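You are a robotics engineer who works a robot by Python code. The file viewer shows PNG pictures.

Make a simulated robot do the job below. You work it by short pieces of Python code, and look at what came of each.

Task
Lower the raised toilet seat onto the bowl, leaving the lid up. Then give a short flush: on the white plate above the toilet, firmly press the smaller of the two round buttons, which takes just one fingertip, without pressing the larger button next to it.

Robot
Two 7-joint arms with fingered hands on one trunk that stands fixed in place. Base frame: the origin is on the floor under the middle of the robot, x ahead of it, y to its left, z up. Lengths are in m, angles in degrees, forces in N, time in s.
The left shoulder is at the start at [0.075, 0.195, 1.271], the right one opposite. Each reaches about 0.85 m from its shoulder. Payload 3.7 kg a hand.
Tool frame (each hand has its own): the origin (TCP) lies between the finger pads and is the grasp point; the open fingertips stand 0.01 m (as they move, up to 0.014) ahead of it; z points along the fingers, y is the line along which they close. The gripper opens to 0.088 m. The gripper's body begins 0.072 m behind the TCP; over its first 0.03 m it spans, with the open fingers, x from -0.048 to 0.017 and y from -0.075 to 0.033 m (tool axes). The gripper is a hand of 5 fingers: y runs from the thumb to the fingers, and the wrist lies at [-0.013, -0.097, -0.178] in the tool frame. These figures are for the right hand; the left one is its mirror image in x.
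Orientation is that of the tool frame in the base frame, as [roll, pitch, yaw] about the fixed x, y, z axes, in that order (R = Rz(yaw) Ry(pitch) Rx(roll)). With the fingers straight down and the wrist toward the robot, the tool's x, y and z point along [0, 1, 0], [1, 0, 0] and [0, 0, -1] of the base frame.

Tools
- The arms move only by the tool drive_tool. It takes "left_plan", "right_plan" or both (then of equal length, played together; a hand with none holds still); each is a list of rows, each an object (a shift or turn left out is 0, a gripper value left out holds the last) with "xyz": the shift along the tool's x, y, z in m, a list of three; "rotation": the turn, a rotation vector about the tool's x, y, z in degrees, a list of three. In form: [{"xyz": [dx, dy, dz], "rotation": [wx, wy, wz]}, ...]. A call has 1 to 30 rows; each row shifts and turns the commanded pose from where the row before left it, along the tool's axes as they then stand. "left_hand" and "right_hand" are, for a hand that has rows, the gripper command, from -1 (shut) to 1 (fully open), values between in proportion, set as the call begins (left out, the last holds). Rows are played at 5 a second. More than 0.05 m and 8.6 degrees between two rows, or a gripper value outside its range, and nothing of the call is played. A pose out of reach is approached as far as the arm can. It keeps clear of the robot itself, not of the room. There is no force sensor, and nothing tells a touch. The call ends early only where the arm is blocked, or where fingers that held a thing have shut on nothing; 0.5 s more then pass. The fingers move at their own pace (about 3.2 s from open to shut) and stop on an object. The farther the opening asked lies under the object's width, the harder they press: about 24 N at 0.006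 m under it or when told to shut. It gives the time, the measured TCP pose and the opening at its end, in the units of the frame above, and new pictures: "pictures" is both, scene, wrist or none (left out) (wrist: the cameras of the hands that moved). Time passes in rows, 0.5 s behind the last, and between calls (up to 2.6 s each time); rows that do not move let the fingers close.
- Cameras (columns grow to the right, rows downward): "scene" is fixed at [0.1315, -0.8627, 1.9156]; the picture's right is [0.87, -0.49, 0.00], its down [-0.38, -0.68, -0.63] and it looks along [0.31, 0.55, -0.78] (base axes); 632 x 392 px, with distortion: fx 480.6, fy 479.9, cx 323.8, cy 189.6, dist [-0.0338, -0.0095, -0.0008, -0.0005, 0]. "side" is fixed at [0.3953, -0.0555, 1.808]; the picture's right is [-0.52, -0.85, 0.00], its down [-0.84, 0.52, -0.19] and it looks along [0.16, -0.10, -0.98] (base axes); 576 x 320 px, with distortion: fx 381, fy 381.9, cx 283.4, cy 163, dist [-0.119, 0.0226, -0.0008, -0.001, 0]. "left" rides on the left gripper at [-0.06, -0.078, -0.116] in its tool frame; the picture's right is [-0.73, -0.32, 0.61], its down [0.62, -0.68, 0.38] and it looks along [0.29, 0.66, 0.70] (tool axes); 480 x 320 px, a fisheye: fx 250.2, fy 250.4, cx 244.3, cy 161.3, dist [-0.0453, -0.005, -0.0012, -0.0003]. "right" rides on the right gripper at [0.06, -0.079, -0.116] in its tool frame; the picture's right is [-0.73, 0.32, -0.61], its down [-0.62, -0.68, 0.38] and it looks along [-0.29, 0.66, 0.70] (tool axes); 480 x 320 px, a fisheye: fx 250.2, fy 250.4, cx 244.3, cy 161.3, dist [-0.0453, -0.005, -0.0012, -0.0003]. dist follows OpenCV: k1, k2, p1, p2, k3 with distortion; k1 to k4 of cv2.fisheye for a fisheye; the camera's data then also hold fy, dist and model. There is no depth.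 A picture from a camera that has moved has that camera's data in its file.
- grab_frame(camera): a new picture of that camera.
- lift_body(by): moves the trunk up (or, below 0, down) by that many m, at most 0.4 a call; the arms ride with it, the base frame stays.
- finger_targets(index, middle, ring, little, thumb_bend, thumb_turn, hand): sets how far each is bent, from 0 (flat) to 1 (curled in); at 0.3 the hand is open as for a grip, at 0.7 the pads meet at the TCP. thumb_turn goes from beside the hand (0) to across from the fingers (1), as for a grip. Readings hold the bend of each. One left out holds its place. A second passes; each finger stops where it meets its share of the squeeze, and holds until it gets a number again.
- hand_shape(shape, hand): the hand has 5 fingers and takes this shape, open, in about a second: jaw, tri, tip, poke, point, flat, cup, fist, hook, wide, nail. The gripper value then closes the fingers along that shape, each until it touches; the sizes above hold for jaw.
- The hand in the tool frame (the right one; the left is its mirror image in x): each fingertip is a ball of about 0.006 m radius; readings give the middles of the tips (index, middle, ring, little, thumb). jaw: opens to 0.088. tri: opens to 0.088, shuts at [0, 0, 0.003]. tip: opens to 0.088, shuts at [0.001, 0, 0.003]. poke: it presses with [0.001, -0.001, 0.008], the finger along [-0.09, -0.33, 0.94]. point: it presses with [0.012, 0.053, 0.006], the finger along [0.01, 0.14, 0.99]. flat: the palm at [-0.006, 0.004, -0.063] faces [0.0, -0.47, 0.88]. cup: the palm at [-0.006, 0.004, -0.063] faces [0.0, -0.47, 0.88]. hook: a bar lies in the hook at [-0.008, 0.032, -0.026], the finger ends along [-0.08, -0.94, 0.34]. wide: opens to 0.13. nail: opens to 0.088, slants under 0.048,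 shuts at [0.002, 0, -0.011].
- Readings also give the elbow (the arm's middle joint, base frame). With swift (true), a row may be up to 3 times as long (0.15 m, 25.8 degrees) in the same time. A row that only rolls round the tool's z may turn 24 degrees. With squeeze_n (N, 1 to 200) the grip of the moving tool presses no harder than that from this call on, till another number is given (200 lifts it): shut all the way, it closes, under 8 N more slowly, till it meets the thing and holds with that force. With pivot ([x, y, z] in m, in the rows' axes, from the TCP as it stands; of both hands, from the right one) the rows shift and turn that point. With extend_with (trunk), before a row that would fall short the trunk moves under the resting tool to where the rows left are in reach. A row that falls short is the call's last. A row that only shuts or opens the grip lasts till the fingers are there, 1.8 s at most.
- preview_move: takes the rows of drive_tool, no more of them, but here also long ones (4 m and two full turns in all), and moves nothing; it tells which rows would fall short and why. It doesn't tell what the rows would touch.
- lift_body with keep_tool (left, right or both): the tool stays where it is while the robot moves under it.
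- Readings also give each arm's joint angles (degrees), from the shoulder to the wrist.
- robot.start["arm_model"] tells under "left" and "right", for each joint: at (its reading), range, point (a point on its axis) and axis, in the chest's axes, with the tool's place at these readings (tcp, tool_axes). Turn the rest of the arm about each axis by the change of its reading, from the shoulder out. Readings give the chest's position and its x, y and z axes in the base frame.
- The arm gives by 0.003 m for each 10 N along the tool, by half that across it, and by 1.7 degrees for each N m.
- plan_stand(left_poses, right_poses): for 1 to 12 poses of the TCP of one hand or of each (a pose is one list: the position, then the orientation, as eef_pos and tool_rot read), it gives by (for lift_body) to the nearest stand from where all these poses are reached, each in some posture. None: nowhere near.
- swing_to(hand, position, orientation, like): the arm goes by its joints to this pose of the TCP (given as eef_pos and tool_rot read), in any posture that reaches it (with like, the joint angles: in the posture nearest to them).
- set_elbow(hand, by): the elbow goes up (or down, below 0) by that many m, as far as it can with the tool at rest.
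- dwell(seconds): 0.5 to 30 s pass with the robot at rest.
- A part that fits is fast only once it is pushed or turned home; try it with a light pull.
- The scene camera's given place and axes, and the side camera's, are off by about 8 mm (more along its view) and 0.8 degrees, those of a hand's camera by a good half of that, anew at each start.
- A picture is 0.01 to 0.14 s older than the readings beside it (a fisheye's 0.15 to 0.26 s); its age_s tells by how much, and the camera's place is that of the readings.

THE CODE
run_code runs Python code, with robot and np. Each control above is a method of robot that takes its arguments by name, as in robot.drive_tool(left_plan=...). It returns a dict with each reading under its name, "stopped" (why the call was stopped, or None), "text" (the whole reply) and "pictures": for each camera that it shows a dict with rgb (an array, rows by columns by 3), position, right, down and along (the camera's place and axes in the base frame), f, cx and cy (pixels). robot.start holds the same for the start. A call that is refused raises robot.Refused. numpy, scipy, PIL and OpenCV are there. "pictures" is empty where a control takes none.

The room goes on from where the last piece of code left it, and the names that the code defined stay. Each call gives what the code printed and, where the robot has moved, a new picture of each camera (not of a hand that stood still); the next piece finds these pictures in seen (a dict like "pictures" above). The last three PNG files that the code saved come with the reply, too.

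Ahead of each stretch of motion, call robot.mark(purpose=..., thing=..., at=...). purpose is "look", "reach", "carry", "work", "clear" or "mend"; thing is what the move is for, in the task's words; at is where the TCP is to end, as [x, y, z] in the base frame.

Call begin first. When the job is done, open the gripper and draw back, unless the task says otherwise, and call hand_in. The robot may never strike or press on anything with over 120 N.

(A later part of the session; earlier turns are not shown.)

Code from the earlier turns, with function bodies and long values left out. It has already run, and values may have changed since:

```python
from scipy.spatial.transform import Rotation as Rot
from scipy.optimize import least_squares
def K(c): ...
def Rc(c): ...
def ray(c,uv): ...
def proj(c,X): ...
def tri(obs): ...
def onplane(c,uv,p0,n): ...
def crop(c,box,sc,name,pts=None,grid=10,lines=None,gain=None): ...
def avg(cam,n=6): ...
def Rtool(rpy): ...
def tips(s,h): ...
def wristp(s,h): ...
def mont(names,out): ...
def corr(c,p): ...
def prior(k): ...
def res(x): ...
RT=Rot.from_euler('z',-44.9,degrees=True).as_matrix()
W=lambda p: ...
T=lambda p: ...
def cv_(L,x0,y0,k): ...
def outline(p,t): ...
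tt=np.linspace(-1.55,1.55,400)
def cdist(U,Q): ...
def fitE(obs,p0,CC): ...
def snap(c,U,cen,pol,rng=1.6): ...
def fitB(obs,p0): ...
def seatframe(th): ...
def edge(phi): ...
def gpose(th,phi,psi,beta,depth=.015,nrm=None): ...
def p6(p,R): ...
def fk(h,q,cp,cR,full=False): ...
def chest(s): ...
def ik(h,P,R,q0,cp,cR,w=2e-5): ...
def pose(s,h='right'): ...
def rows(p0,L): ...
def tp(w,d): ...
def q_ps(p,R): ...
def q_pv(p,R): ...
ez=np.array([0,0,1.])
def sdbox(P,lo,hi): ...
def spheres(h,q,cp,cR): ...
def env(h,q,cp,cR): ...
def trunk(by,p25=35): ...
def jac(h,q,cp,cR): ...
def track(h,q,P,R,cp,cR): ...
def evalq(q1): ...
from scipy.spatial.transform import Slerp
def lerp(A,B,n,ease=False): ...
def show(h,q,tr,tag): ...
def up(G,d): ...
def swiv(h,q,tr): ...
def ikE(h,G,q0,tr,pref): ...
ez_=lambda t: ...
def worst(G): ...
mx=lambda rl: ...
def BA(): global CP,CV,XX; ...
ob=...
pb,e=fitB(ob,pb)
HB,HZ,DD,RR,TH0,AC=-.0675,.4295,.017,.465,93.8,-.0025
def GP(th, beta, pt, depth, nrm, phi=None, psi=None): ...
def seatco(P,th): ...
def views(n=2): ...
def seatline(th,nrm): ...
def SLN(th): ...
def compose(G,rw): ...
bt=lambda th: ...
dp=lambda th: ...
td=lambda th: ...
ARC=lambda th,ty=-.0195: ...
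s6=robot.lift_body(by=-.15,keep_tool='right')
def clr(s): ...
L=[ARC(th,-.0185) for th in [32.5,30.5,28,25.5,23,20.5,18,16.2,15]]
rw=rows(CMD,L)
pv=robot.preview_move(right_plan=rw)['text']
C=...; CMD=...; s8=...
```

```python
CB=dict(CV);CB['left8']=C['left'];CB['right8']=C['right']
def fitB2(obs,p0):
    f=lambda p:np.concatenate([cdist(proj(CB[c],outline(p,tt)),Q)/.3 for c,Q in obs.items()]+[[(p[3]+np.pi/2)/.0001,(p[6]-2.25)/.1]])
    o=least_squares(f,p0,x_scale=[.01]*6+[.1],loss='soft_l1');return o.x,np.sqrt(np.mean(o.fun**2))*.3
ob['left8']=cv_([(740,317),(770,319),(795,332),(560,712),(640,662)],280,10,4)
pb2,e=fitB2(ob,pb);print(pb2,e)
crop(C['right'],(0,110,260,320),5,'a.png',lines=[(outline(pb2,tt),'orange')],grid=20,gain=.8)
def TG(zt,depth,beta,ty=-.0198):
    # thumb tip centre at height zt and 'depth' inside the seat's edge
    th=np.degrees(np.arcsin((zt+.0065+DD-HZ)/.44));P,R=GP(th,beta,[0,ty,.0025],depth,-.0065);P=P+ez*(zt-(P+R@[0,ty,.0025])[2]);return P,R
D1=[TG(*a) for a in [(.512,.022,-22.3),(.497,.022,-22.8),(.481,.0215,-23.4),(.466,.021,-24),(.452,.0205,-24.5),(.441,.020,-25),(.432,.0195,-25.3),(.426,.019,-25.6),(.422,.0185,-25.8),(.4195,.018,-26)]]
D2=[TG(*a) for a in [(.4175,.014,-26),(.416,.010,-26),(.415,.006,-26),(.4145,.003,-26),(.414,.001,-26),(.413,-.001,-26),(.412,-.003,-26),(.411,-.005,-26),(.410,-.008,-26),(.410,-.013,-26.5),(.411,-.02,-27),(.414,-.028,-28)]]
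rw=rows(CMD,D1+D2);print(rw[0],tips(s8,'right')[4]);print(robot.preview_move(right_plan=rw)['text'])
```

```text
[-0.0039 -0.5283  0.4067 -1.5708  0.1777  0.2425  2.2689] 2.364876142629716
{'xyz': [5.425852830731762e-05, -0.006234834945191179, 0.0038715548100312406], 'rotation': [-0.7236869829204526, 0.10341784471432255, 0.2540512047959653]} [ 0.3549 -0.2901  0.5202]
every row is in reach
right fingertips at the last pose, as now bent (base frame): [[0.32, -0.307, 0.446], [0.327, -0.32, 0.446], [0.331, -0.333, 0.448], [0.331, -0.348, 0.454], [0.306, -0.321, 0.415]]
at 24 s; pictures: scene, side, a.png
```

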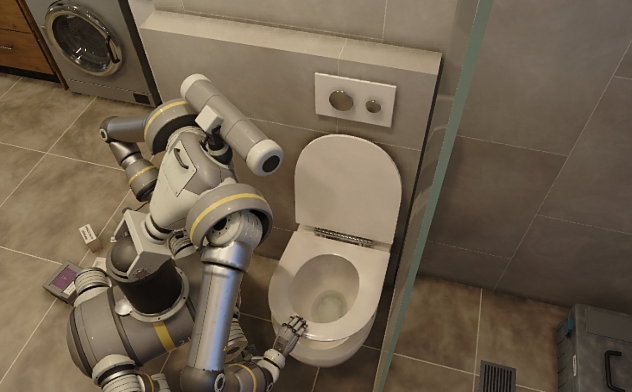

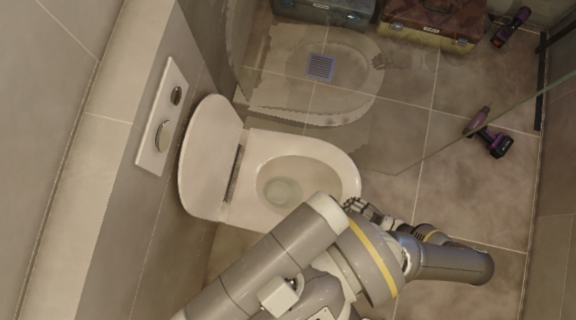

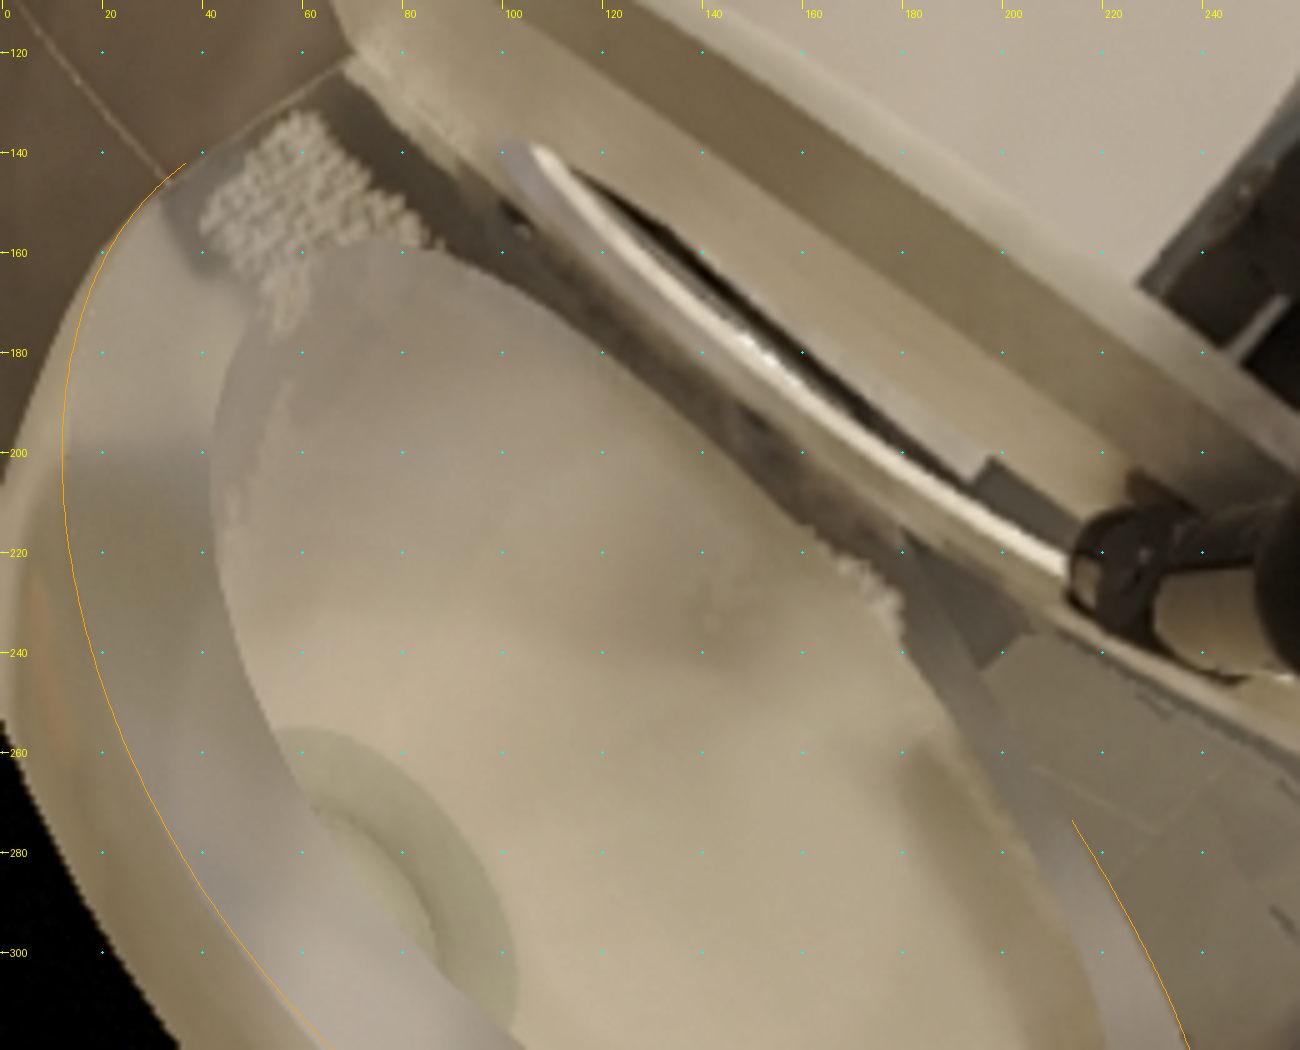

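```python
robot.mark(purpose='work',thing='toilet seat',at=D1[-1][0].tolist())
s9=robot.drive_tool(right_plan=rows(CMD,D1),right_hand=-1+2*.0275/.088);CMD=D1[-1];print(s9['text']);print(np.round(p6(*CMD),4));t3=tips(s9,'right');print(T(t3),seatco(t3,1.6))
C=views()
crop(C['right'],(20,40,380,320),4,'a.png',t3,lines=SLN(1.6)+[(outline(pb2,tt),'orange')],grid=20,gain=.6)
crop(C['left'],(280,50,480,290),4,'b.png',t3,lines=SLN(1.6)+[(outline(pb2,tt),'orange')],gain=.8,grid=20)
```

```text
clock: 26.4
left_eef_pos: [0.3218, 0.0997, 0.6196]
left_tool_rot: [141.8, 0.0, 65.0]
left_opening: 0.0877
left_shape: jaw
left_bend: [0.3, 0.3, 0.3, 0.3, 0.3, 0.97]
left_fingertips: [[-0.0044, 0.0495, 0.0022], [0.0089, 0.0505, 0.0022], [0.023, 0.0497, 0.0004], [0.0363, 0.048, -0.0158], [-0.0005, -0.0498, 0.0014]]
left_joint angles: [-5.5, 54.1, -50.3, 132.2, -114.0, -48.9, 111.0]
left_elbow: [0.1075, 0.452, 0.8556]
right_eef_pos: [0.3511, -0.2947, 0.4371]
right_tool_rot: [117.4, 0.4, 120.1]
right_opening: 0.0265
right_shape: jaw
right_bend: [0.57, 0.58, 0.58, 0.58, 0.57, 1.0]
right_fingertips: [[0.0055, 0.0204, 0.0033], [-0.0103, 0.0196, 0.0036], [-0.0233, 0.0199, -0.0002], [-0.0363, 0.0214, -0.0103], [0.0001, -0.0215, 0.0032]]
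right_joint angles: [17.0, 31.2, -21.4, 49.6, 7.2, 91.4, 10.8]
right_elbow: [0.1417, -0.3588, 0.7351]
right joints allow a turn about the tool's z of: [60.0, -150.0]
trunk travel left (down, up): [-0.024, 0.391]
chest position: [0.2582, -0.0005, 1.0083]
chest axes: [[0.6473, 0.0001, -0.7622], [0.0, 1.0, 0.0002], [0.7622, -0.0001, 0.6473]]
[  0.3531  -0.2952   0.4382 117.6983   0.455  120.1067]
[[-0.0488 -0.4909  0.4537]
 [-0.0336 -0.4951  0.4529]
 [-0.0218 -0.5016  0.455 ]
 [-0.0115 -0.5129  0.4611]
 [-0.0483 -0.5111  0.4165]] [[ 0.0346  0.0293]
 [ 0.0344  0.0285]
 [ 0.0296  0.0304]
 [ 0.0188  0.0361]
 [ 0.0164 -0.0083]]
at 26 s; pictures: scene, right, side, a.png, b.png
```

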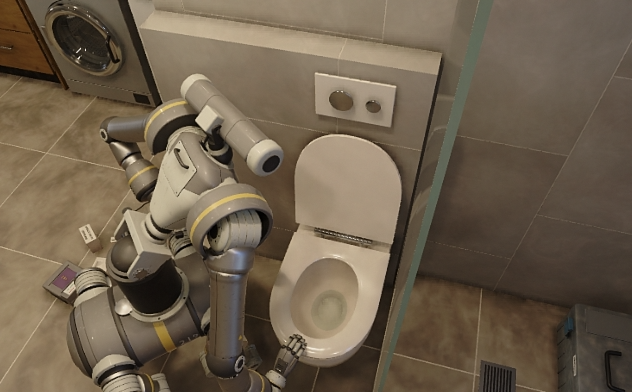

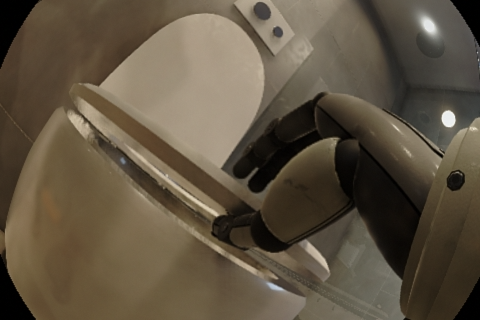

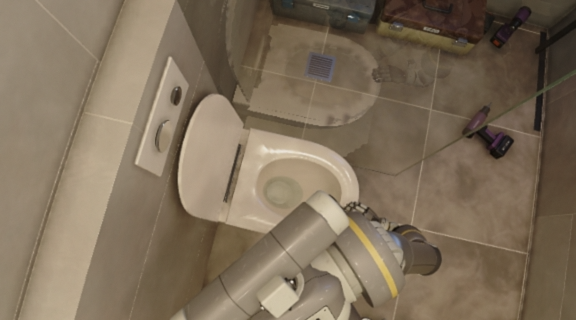

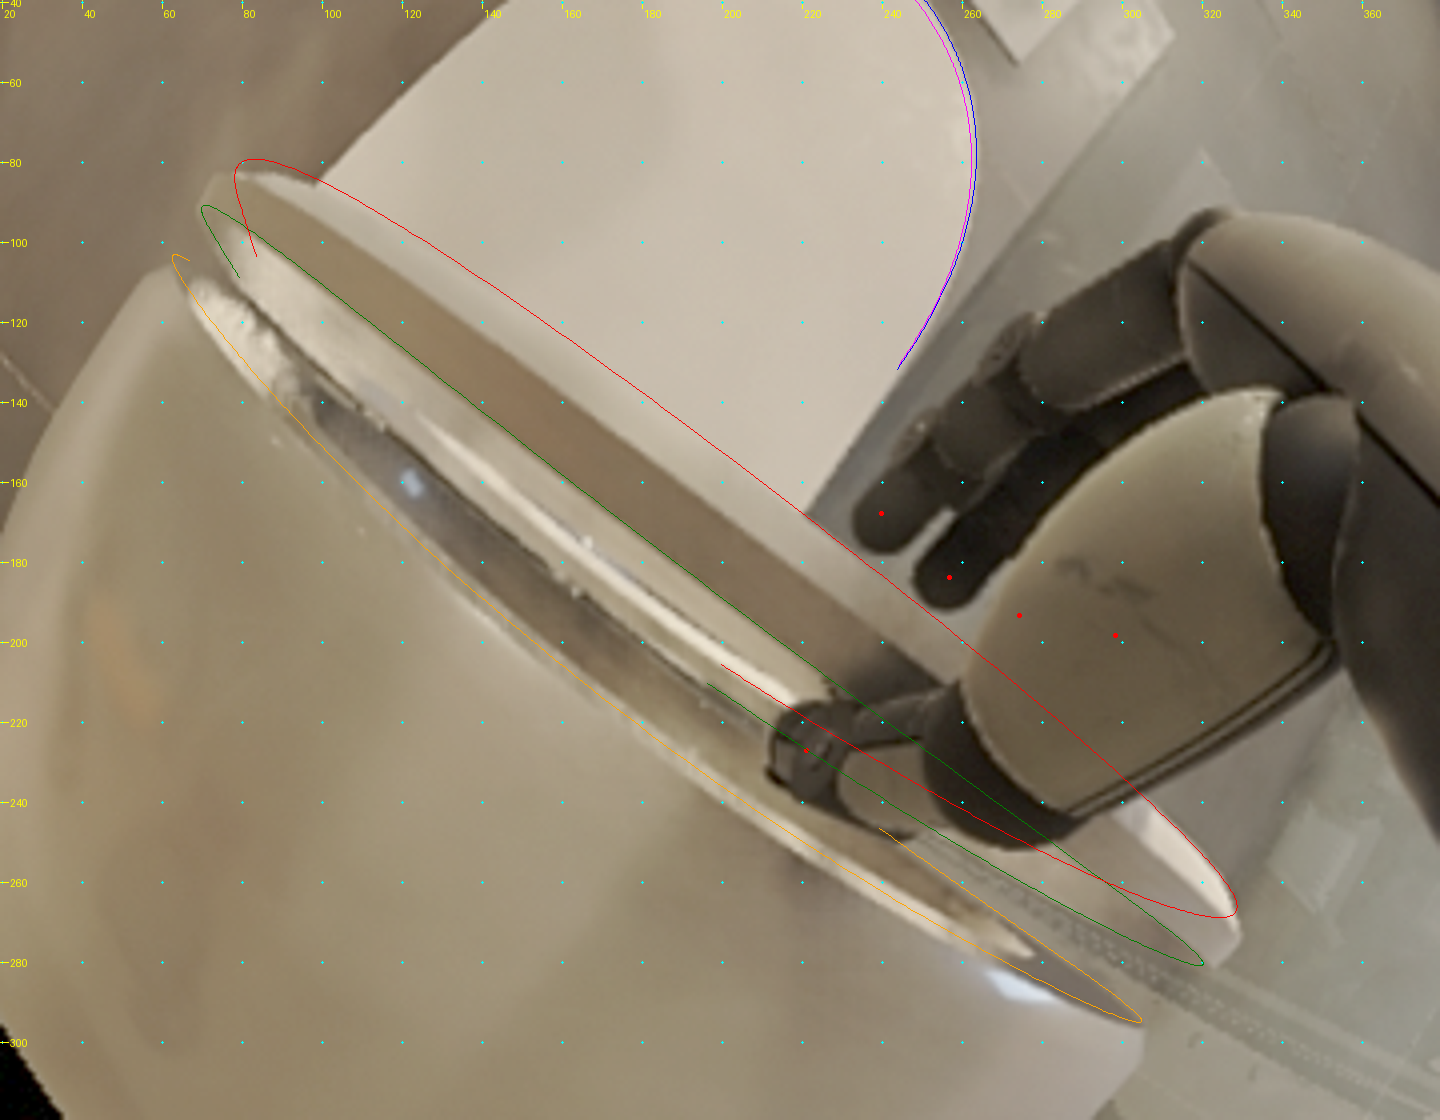

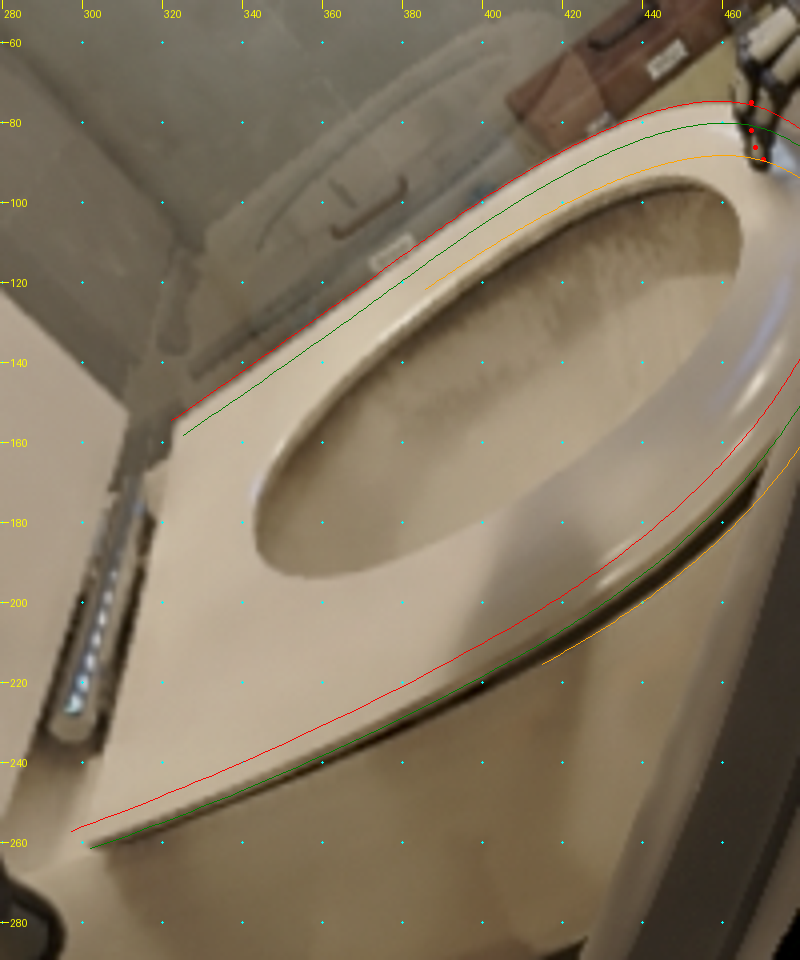

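```python
robot.mark(purpose='clear',thing='toilet seat',at=D2[-1][0].tolist())
s10=robot.drive_tool(right_plan=rows(CMD,D2));CMD=D2[-1];print(s10['text']);print(np.round(p6(*CMD),4));t3=tips(s10,'right');print(T(t3),seatco(t3,0))
C=views()
crop(C['right'],(20,40,380,320),4,'a.png',t3,lines=SLN(0)+[(outline(pb2,tt),'orange')],grid=20,gain=.6)
crop(C['left'],(280,50,480,290),4,'b.png',gain=.8,grid=20)
```

```text
clock: 29.3
left_eef_pos: [0.3218, 0.0998, 0.6195]
left_tool_rot: [141.8, 0.1, 64.9]
left_opening: 0.0877
left_shape: jaw
left_bend: [0.3, 0.3, 0.3, 0.3, 0.3, 0.97]
left_fingertips: [[-0.0044, 0.0495, 0.0022], [0.0089, 0.0505, 0.0022], [0.023, 0.0497, 0.0004], [0.0363, 0.048, -0.0158], [-0.0005, -0.0498, 0.0014]]
left_joint angles: [-5.5, 54.1, -50.3, 132.1, -114.0, -48.9, 111.0]
left_elbow: [0.1075, 0.452, 0.8556]
right_eef_pos: [0.3129, -0.3179, 0.4328]
right_tool_rot: [118.9, 0.4, 119.9]
right_opening: 0.026
right_shape: jaw
right_bend: [0.57, 0.58, 0.58, 0.58, 0.58, 1.0]
right_fingertips: [[0.0055, 0.0204, 0.0033], [-0.0103, 0.0196, 0.0036], [-0.0233, 0.0199, -0.0002], [-0.0363, 0.0214, -0.0103], [-0.0003, -0.0202, 0.0012]]
right_joint angles: [16.9, 30.9, -21.5, 41.2, 6.8, 98.1, 11.6]
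right_elbow: [0.1368, -0.3572, 0.7333]
right joints allow a turn about the tool's z of: [130.0, -350.0]
trunk travel left (down, up): [-0.024, 0.391]
chest position: [0.2583, -0.0003, 1.0083]
chest axes: [[0.6473, 0.0, -0.7622], [0.0, 1.0, 0.0], [0.7622, 0.0, 0.6473]]
[  0.3138  -0.318    0.4325 119.0063   0.2696 120.1024]
[[-0.0593 -0.5339  0.449 ]
 [-0.0441 -0.5381  0.4483]
 [-0.0324 -0.5446  0.4505]
 [-0.022  -0.5558  0.4568]
 [-0.0591 -0.5561  0.4145]] [[-0.0091  0.0365]
 [-0.0094  0.0358]
 [-0.0139  0.038 ]
 [-0.024   0.0443]
 [-0.0304  0.002 ]]
at 29 s; pictures: scene, right, side, a.png, b.png
```

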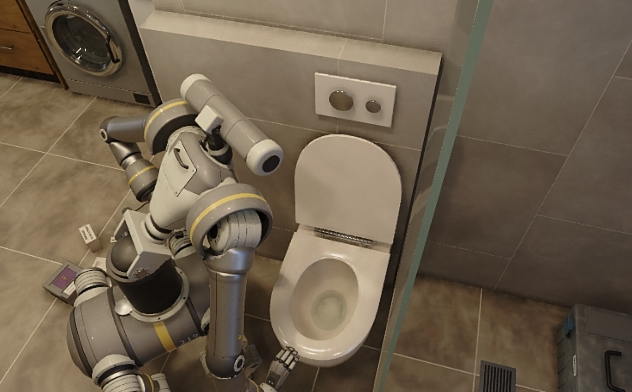

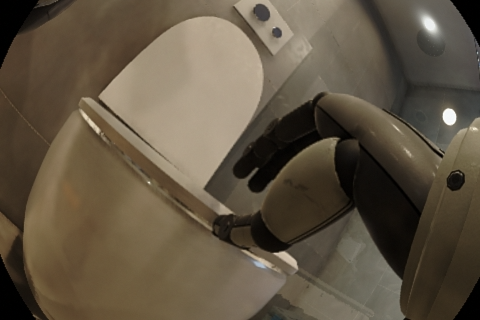

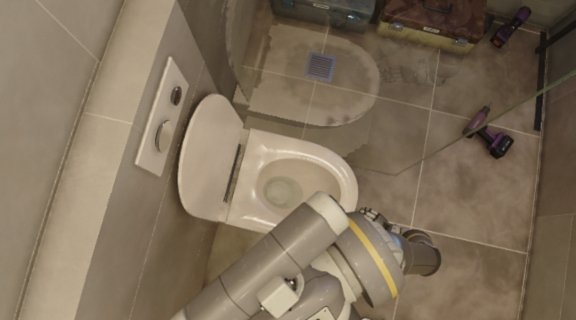

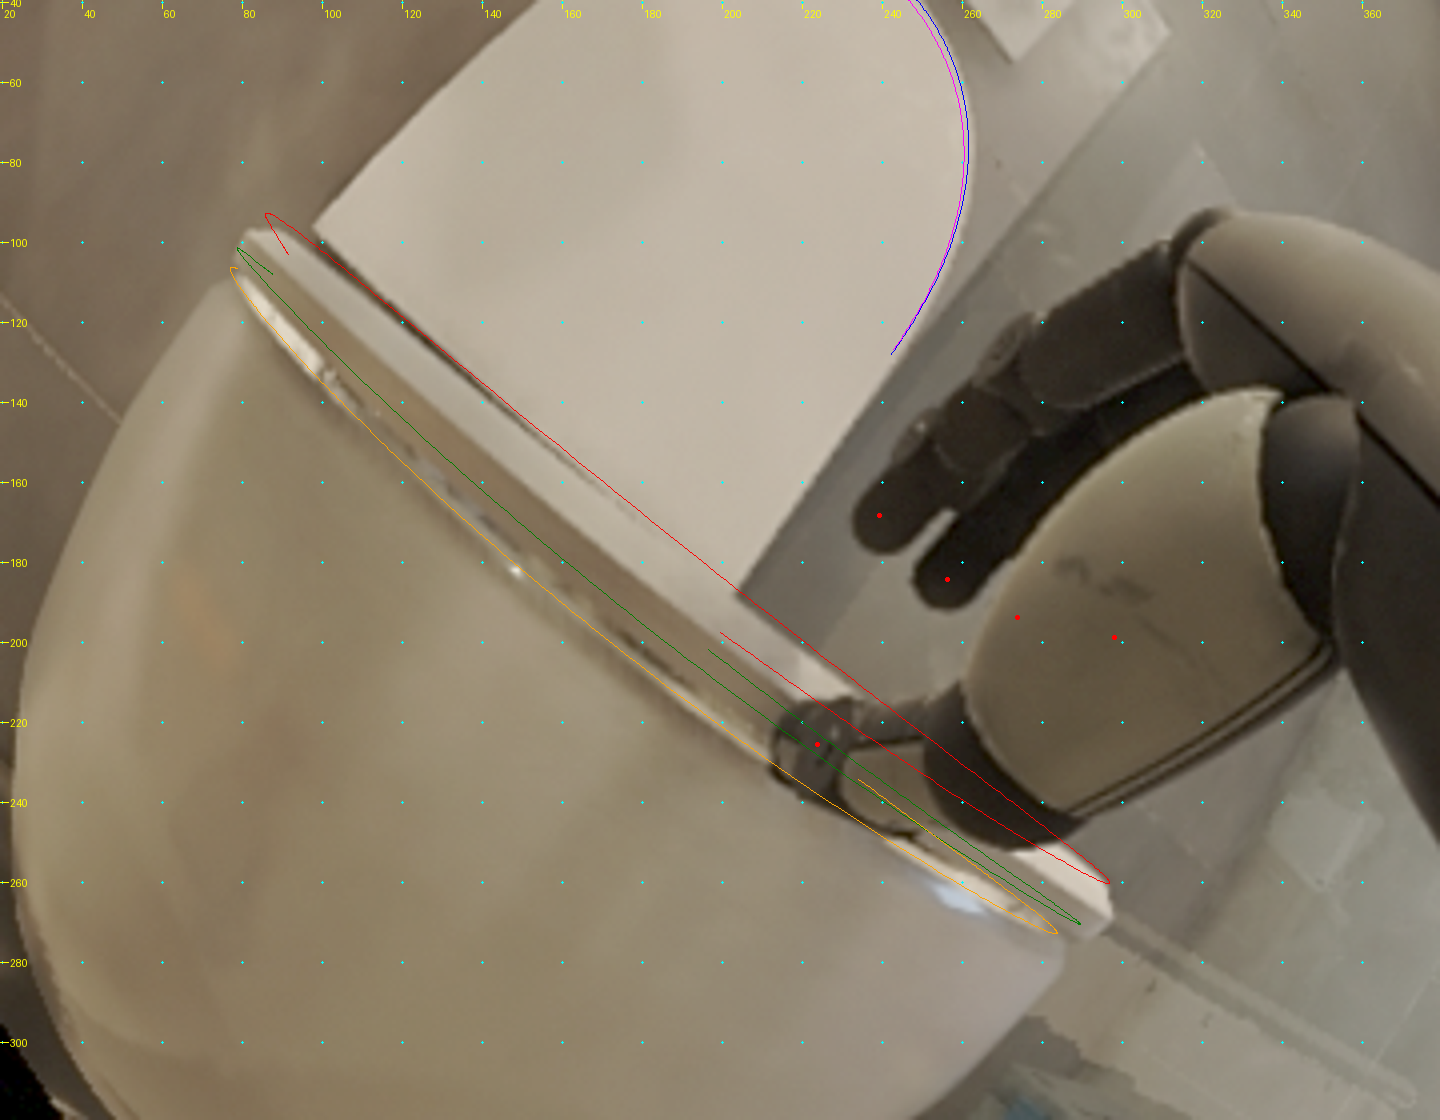

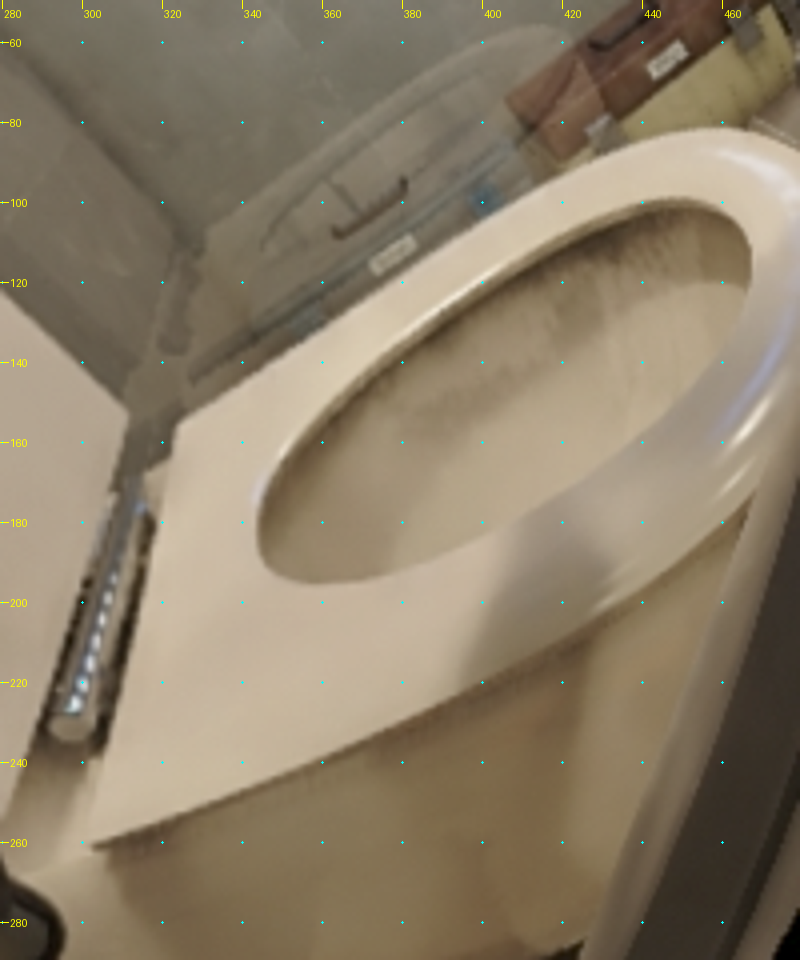

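```python
BTN=np.array([.0557,-.009,1.0198]);FT=np.array([.012,.053,.006])
Rp=RT@Rot.from_euler('z',-6,degrees=True).as_matrix()@Rot.from_euler('x',-12,degrees=True).as_matrix()@np.array([[-1,0,0],[0,0,1],[0,1,0.]]).T
PB=lambda d:(W(BTN+[0,d,0])-Rp@FT,Rp)
print(RT.T@Rp@[.01,.14,.99],np.round(p6(*PB(0)),3))
robot.mark(purpose='reach',thing='smaller flush button',at=PB(-.03)[0].tolist())
s11=robot.lift_body(by=.165,keep_tool='left');print(s11['text']);clr(s11)
s12=robot.hand_shape(shape='point',hand='right');print(s12['right_fingertips'],s12['right_eef_pos'],s12['right_bend'])
cur=pose(s12);tg=PB(-.035);N=21;S_=Slerp([0,1],Rot.from_matrix([cur[1],tg[1]]));c=PB(-.17)[0]-ez*.03
L=[]
for i in range(1,N+1):
    u=ez_(i/N)**1.25;L.append(((1-u)**2*cur[0]+2*u*(1-u)*c+u*u*tg[0],S_(u).as_matrix()))
rw=rows(cur,L);print(mx(rw));print(robot.preview_move(right_plan=rw)['text'])
q=np.array(s12['right_joint angles'])
for i,G in enumerate(L):
    q,e=ikE('right',G,q,chest(s12),[0,-1,-.4])
    if i%2==0:show('right',q,chest(s12),(i,round(e,3)))
```

```text
[ 0.0943  0.9931 -0.0689] [  0.768  -0.036   0.969 102.      0.    129.1  ]
clock: 32.3
left_eef_pos: [0.3229, 0.1006, 0.6197]
left_tool_rot: [142.0, 0.1, 64.9]
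left_opening: 0.0877
left_shape: jaw
left_bend: [0.3, 0.3, 0.3, 0.3, 0.3, 0.97]
left_fingertips: [[-0.0044, 0.0495, 0.0022], [0.0089, 0.0505, 0.0022], [0.023, 0.0497, 0.0004], [0.0363, 0.048, -0.0158], [-0.0005, -0.0498, 0.0014]]
left_joint angles: [-1.0, 41.4, -59.3, 97.4, -109.2, -43.3, 130.1]
left_elbow: [0.072, 0.3957, 0.9114]
right_eef_pos: [0.3127, -0.3172, 0.5975]
right_tool_rot: [118.9, 0.4, 119.8]
right_opening: 0.026
right_shape: jaw
right_bend: [0.57, 0.58, 0.58, 0.58, 0.58, 1.0]
right_fingertips: [[0.0055, 0.0204, 0.0033], [-0.0103, 0.0196, 0.0036], [-0.0233, 0.0199, -0.0002], [-0.0363, 0.0214, -0.0103], [-0.0003, -0.0202, 0.0012]]
right_joint angles: [-3.0, 30.8, -18.1, 44.3, 2.6, 86.0, 18.7]
right_elbow: [0.0642, -0.3536, 0.8881]
trunk travel left (down, up): [-0.189, 0.226]
chest position: [0.1311, 0.0001, 1.1743]
chest axes: [[0.9431, 0.0, -0.3326], [0.0, 1.0, 0.0], [0.3326, 0.0, 0.9431]]
left {'wall': np.float64(0.189), 'glass': np.float64(0.516), 'toilet': np.float64(0.111)}
right {'wall': np.float64(0.518), 'glass': np.float64(0.231), 'toilet': np.float64(0.059)}
[[0.0109, 0.0535, -0.0006], [-0.0077, -0.0069, -0.044], [-0.0216, -0.0085, -0.0488], [-0.0323, -0.009, -0.0512], [0.0159, 0.0278, -0.0221]] [0.3126, -0.3173, 0.5974] [0.28, 0.96, 0.97, 0.96, 0.97, 0.59]
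(np.float64(0.04438625630023125), np.float64(1.2447719797019954))
every row is in reach
right fingertips at the last pose, as now bent (base frame): [[0.746, -0.047, 1.021], [0.714, -0.096, 0.971], [0.718, -0.11, 0.971], [0.723, -0.119, 0.97], [0.722, -0.06, 1.0]]
(0, np.float64(0.0)) [ 19.  46. -90.  49.  59.  96.  -3.] elb [ 0.15 -0.41  0.91] wr [ 0.15 -0.43  0.61] wall 0.617 glass 0.228
(2, np.float64(0.0)) [ 21.  52. -87.  62.  58.  90.  -7.] elb [ 0.16 -0.44  0.94] wr [ 0.18 -0.41  0.63] wall 0.623 glass 0.218
(4, np.float64(0.0)) [ 23.  58. -82.  77.  56.  81. -10.] elb [ 0.17 -0.46  0.97] wr [ 0.23 -0.39  0.67] wall 0.628 glass 0.202
(6, np.float64(0.0)) [ 24.  62. -74.  89.  56.  69. -11.] elb [ 0.17 -0.48  0.99] wr [ 0.28 -0.37  0.72] wall 0.573 glass 0.183
(8, np.float64(0.0)) [ 27.  63. -65.  98.  57.  57. -12.] elb [ 0.18 -0.48  0.99] wr [ 0.34 -0.34  0.77] wall 0.509 glass 0.164
(10, np.float64(0.0)) [ 33.  60. -60. 102.  59.  47. -12.] elb [ 0.21 -0.47  0.99] wr [ 0.41 -0.31  0.82] wall 0.443 glass 0.145
(12, np.float64(0.0)) [ 42.  56. -59. 102.  62.  39. -12.] elb [ 0.24 -0.45  0.98] wr [ 0.46 -0.28  0.86] wall 0.381 glass 0.130
(14, np.float64(0.0)) [ 51.  50. -61.  98.  64.  35. -11.] elb [ 0.28 -0.43  0.98] wr [ 0.51 -0.25  0.88] wall 0.327 glass 0.119
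(16, np.float64(0.0)) [ 58.  45. -63.  93.  64.  33.  -9.] elb [ 0.32 -0.41  0.98] wr [ 0.55 -0.23  0.9 ] wall 0.282 glass 0.112
(18, np.float64(0.0)) [ 62.  40. -65.  88.  62.  33.  -7.] elb [ 0.34 -0.39  0.98] wr [ 0.58 -0.21  0.91] wall 0.248 glass 0.109
(20, np.float64(0.0)) [ 64.  37. -66.  83.  60.  34.  -4.] elb [ 0.36 -0.37  0.98] wr [ 0.6  -0.19  0.91] wall 0.225 glass 0.109
at 34 s; pictures: scene, right, side
```

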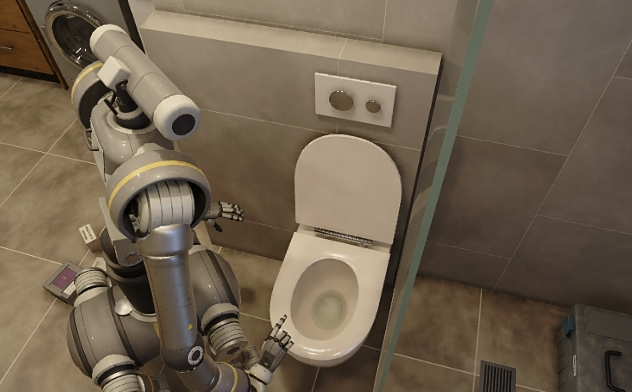

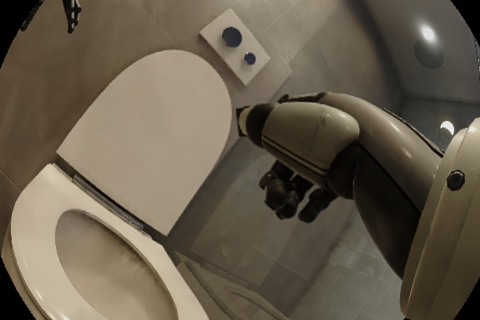

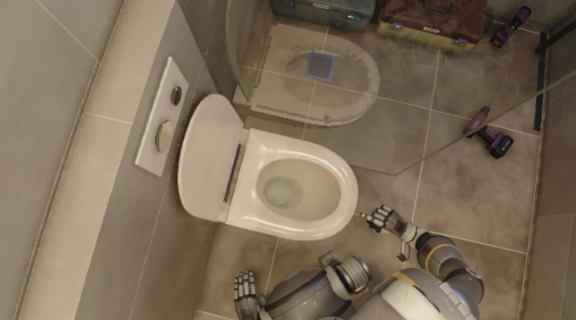

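```python
s13=robot.drive_tool(right_plan=rw);CMD=L[-1];print(s13['text']);print(np.round(p6(*CMD),4));t3=tips(s13,'right');print(T(t3));clr(s13)
C=views(4);Cpre=C
def circ(c,r): a=np.linspace(0,6.3,80);return W(np.array(c)+r*np.c_[np.cos(a),0*a,np.sin(a)])
BL_=[(circ(BTN,.0225),'red'),(circ([-.0382,-.009,1.0205],.035),'red')]
pts=np.vstack([t3[[0,4]],W(BTN)])
crop(C['scene'],(325,75,405,140),10,'t1.bmp',pts,lines=BL_);crop(C['side'],(150,65,225,130),10,'t2.bmp',pts,lines=BL_);mont(['t1.bmp','t2.bmp'],'a.png')
crop(C['right'],(110,10,330,200),4,'t1.bmp',pts,lines=BL_,grid=20);crop(C['left'],(90,0,190,80),9,'t2.bmp',pts,lines=BL_);mont(['t1.bmp','t2.bmp'],'b.png')
```

```text
clock: 38.6
left_eef_pos: [0.323, 0.1002, 0.6199]
left_tool_rot: [142.0, 0.0, 65.0]
left_opening: 0.0877
left_shape: jaw
left_bend: [0.3, 0.3, 0.3, 0.3, 0.3, 0.97]
left_fingertips: [[-0.0044, 0.0495, 0.0022], [0.0089, 0.0505, 0.0022], [0.023, 0.0497, 0.0004], [0.0363, 0.048, -0.0158], [-0.0005, -0.0498, 0.0014]]
left_joint angles: [-1.0, 41.4, -59.2, 97.5, -109.1, -43.2, 130.0]
left_elbow: [0.072, 0.3957, 0.9114]
right_eef_pos: [0.7428, -0.0619, 0.9679]
right_tool_rot: [101.8, -0.2, 128.9]
right_opening: 0.0807
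right_shape: point
right_bend: [0.29, 1.0, 1.0, 1.0, 0.99, 0.87]
right_fingertips: [[0.0113, 0.0521, -0.0003], [-0.0082, -0.0064, -0.0485], [-0.0212, -0.0077, -0.0521], [-0.0319, -0.0077, -0.0566], [0.0148, 0.0266, -0.0229]]
right_joint angles: [47.7, 24.4, -33.7, 82.8, 5.7, 23.0, 32.3]
right_elbow: [0.3156, -0.3169, 0.9045]
right joints allow a turn about the tool's z of: [90.0, -240.0]
trunk travel left (down, up): [-0.189, 0.226]
chest position: [0.1311, 0.0001, 1.1743]
chest axes: [[0.9431, 0.0, -0.3326], [0.0, 1.0, 0.0], [0.3326, 0.0, 0.9431]]
[  0.7429  -0.0608   0.9692 102.       0.     129.1   ]
[[ 0.0566 -0.0513  1.019 ]
 [ 0.0695 -0.1122  0.9715]
 [ 0.082  -0.1174  0.9709]
 [ 0.0921 -0.1229  0.9718]
 [ 0.0501 -0.0781  0.9987]]
left {'wall': np.float64(0.189), 'glass': np.float64(0.516), 'toilet': np.float64(0.111)}
right {'wall': np.float64(0.048), 'glass': np.float64(0.107), 'toilet': np.float64(0.149)}
at 39 s; pictures: scene, right, side, a.png, b.png
```

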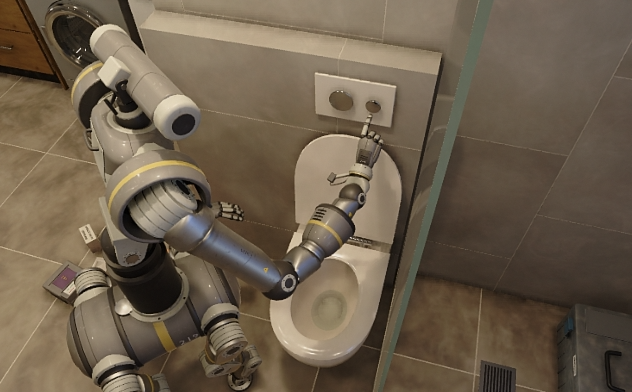

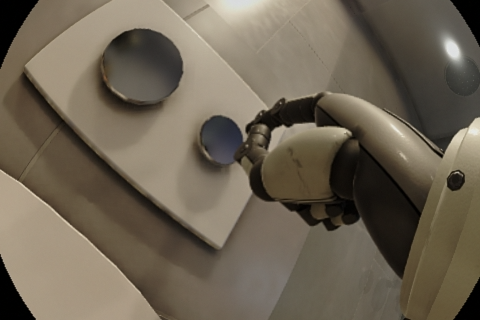

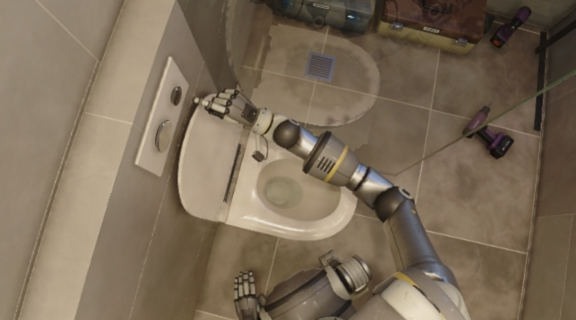

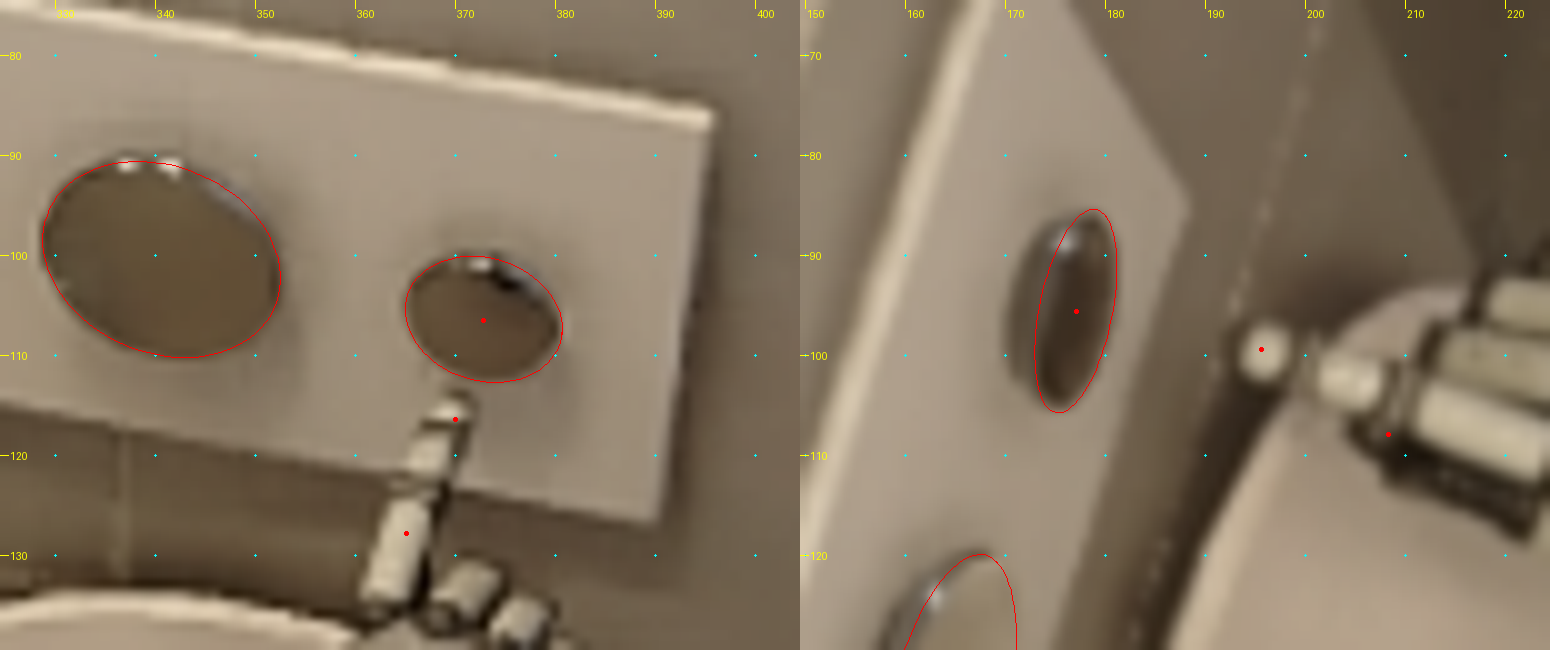

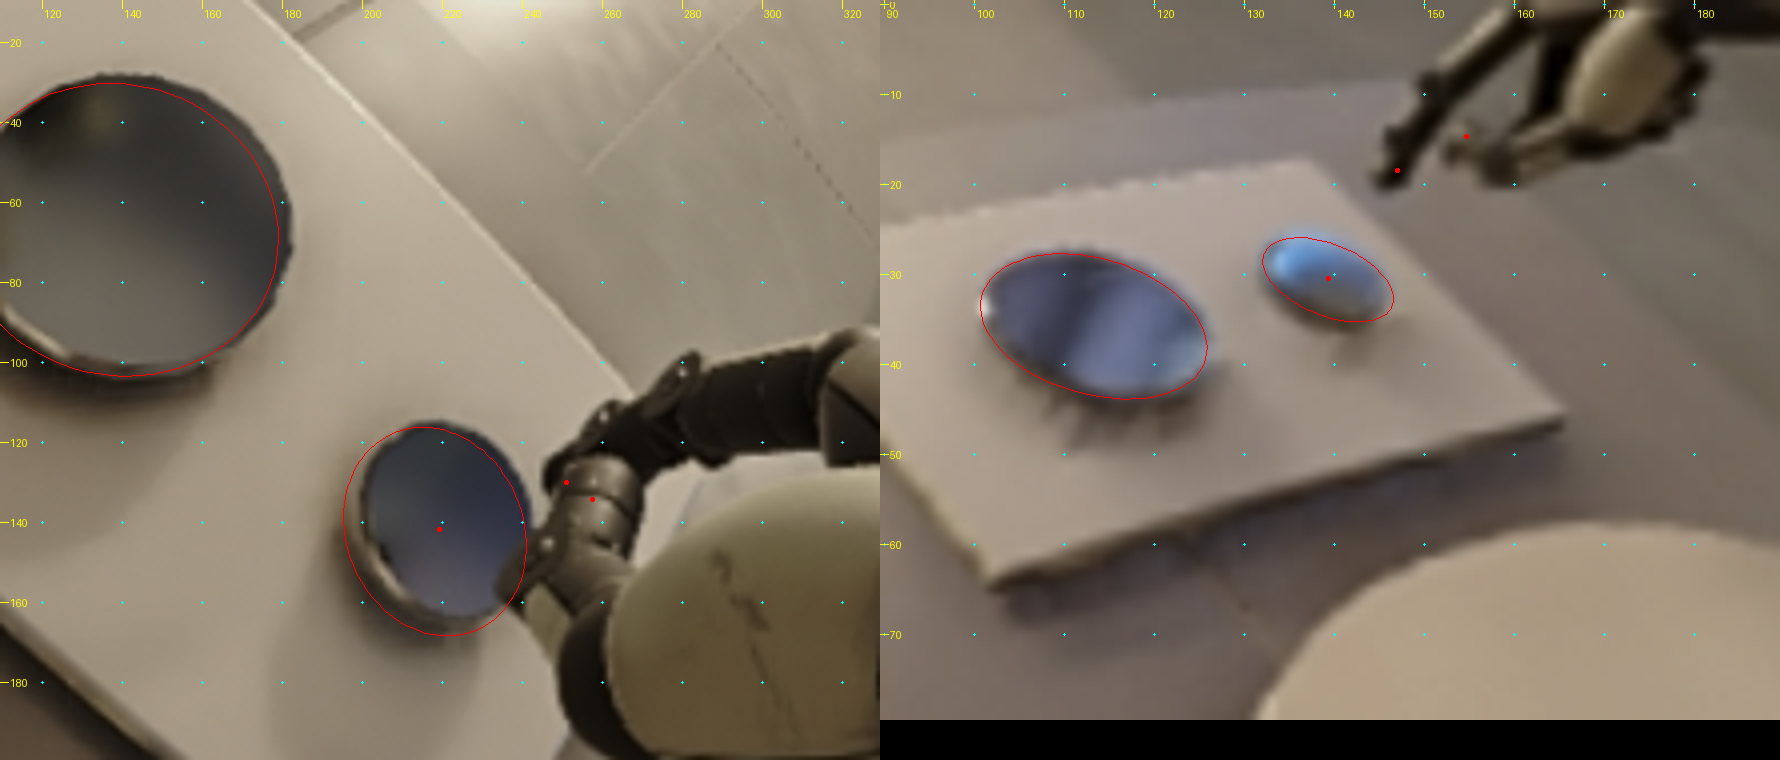

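```python
BTN=np.array([.0557,-.009,1.0218])
L=[PB(d) for d in(-.025,-.015,-.007,-.002,.002,.006,.009,.012,.014)]
robot.mark(purpose='work',thing='smaller flush button',at=L[-1][0].tolist())
s14=robot.drive_tool(right_plan=rows(CMD,L));CMD=L[-1];print(s14['text']);print(np.round(p6(*CMD),4));t3=tips(s14,'right');print(T(t3),T(s14['right_eef_pos'])-T(CMD[0]))
C=views(4);pts=t3[[0,4]]
crop(C['scene'],(325,75,405,140),10,'t1.bmp',pts,lines=BL_);crop(C['side'],(150,65,225,130),10,'t2.bmp',pts,lines=BL_);mont(['t1.bmp','t2.bmp'],'a.png')
crop(C['right'],(110,10,330,200),4,'t1.bmp',pts,lines=BL_,grid=20);crop(C['left'],(90,0,190,80),9,'t2.bmp',pts,lines=BL_);mont(['t1.bmp','t2.bmp'],'b.png')
```

```text
clock: 40.8
left_eef_pos: [0.3215, 0.098, 0.6214]
left_tool_rot: [141.9, -0.1, 65.0]
left_opening: 0.0877
left_shape: jaw
left_bend: [0.3, 0.3, 0.3, 0.3, 0.3, 0.97]
left_fingertips: [[-0.0044, 0.0495, 0.0022], [0.0089, 0.0505, 0.0022], [0.023, 0.0497, 0.0004], [0.0363, 0.048, -0.0158], [-0.0005, -0.0498, 0.0014]]
left_joint angles: [-1.0, 41.5, -59.2, 97.6, -109.1, -43.2, 130.0]
left_elbow: [0.072, 0.3957, 0.9114]
right_eef_pos: [0.7716, -0.0365, 0.971]
right_tool_rot: [99.7, -0.2, 129.5]
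right_opening: 0.0
right_shape: point
right_bend: [0.29, 1.0, 1.0, 1.0, 0.99, 0.87]
right_fingertips: [[0.0123, 0.0521, -0.0005], [-0.0082, -0.0064, -0.0485], [-0.0212, -0.0077, -0.0521], [-0.0319, -0.0077, -0.0566], [0.0148, 0.0266, -0.0229]]
right_joint angles: [53.2, 18.4, -35.3, 72.5, 4.8, 27.6, 31.5]
right_elbow: [0.3505, -0.2818, 0.9149]
right joints allow a turn about the tool's z of: [60.0, -250.0]
trunk travel left (down, up): [-0.189, 0.226]
chest position: [0.1282, -0.0018, 1.1735]
chest axes: [[0.9435, 0.0006, -0.3313], [0.0, 1.0, 0.0019], [0.3313, -0.0018, 0.9435]]
[  0.7774  -0.0261   0.9712 102.       0.     129.1   ]
[[ 0.0578 -0.0151  1.0225]
 [ 0.0724 -0.074   0.9728]
 [ 0.085  -0.079   0.9721]
 [ 0.0952 -0.0844  0.9728]
 [ 0.0527 -0.0411  1.0011]] [ 0.0032 -0.0115 -0.0002]
at 41 s; pictures: scene, right, side, a.png, b.png
```

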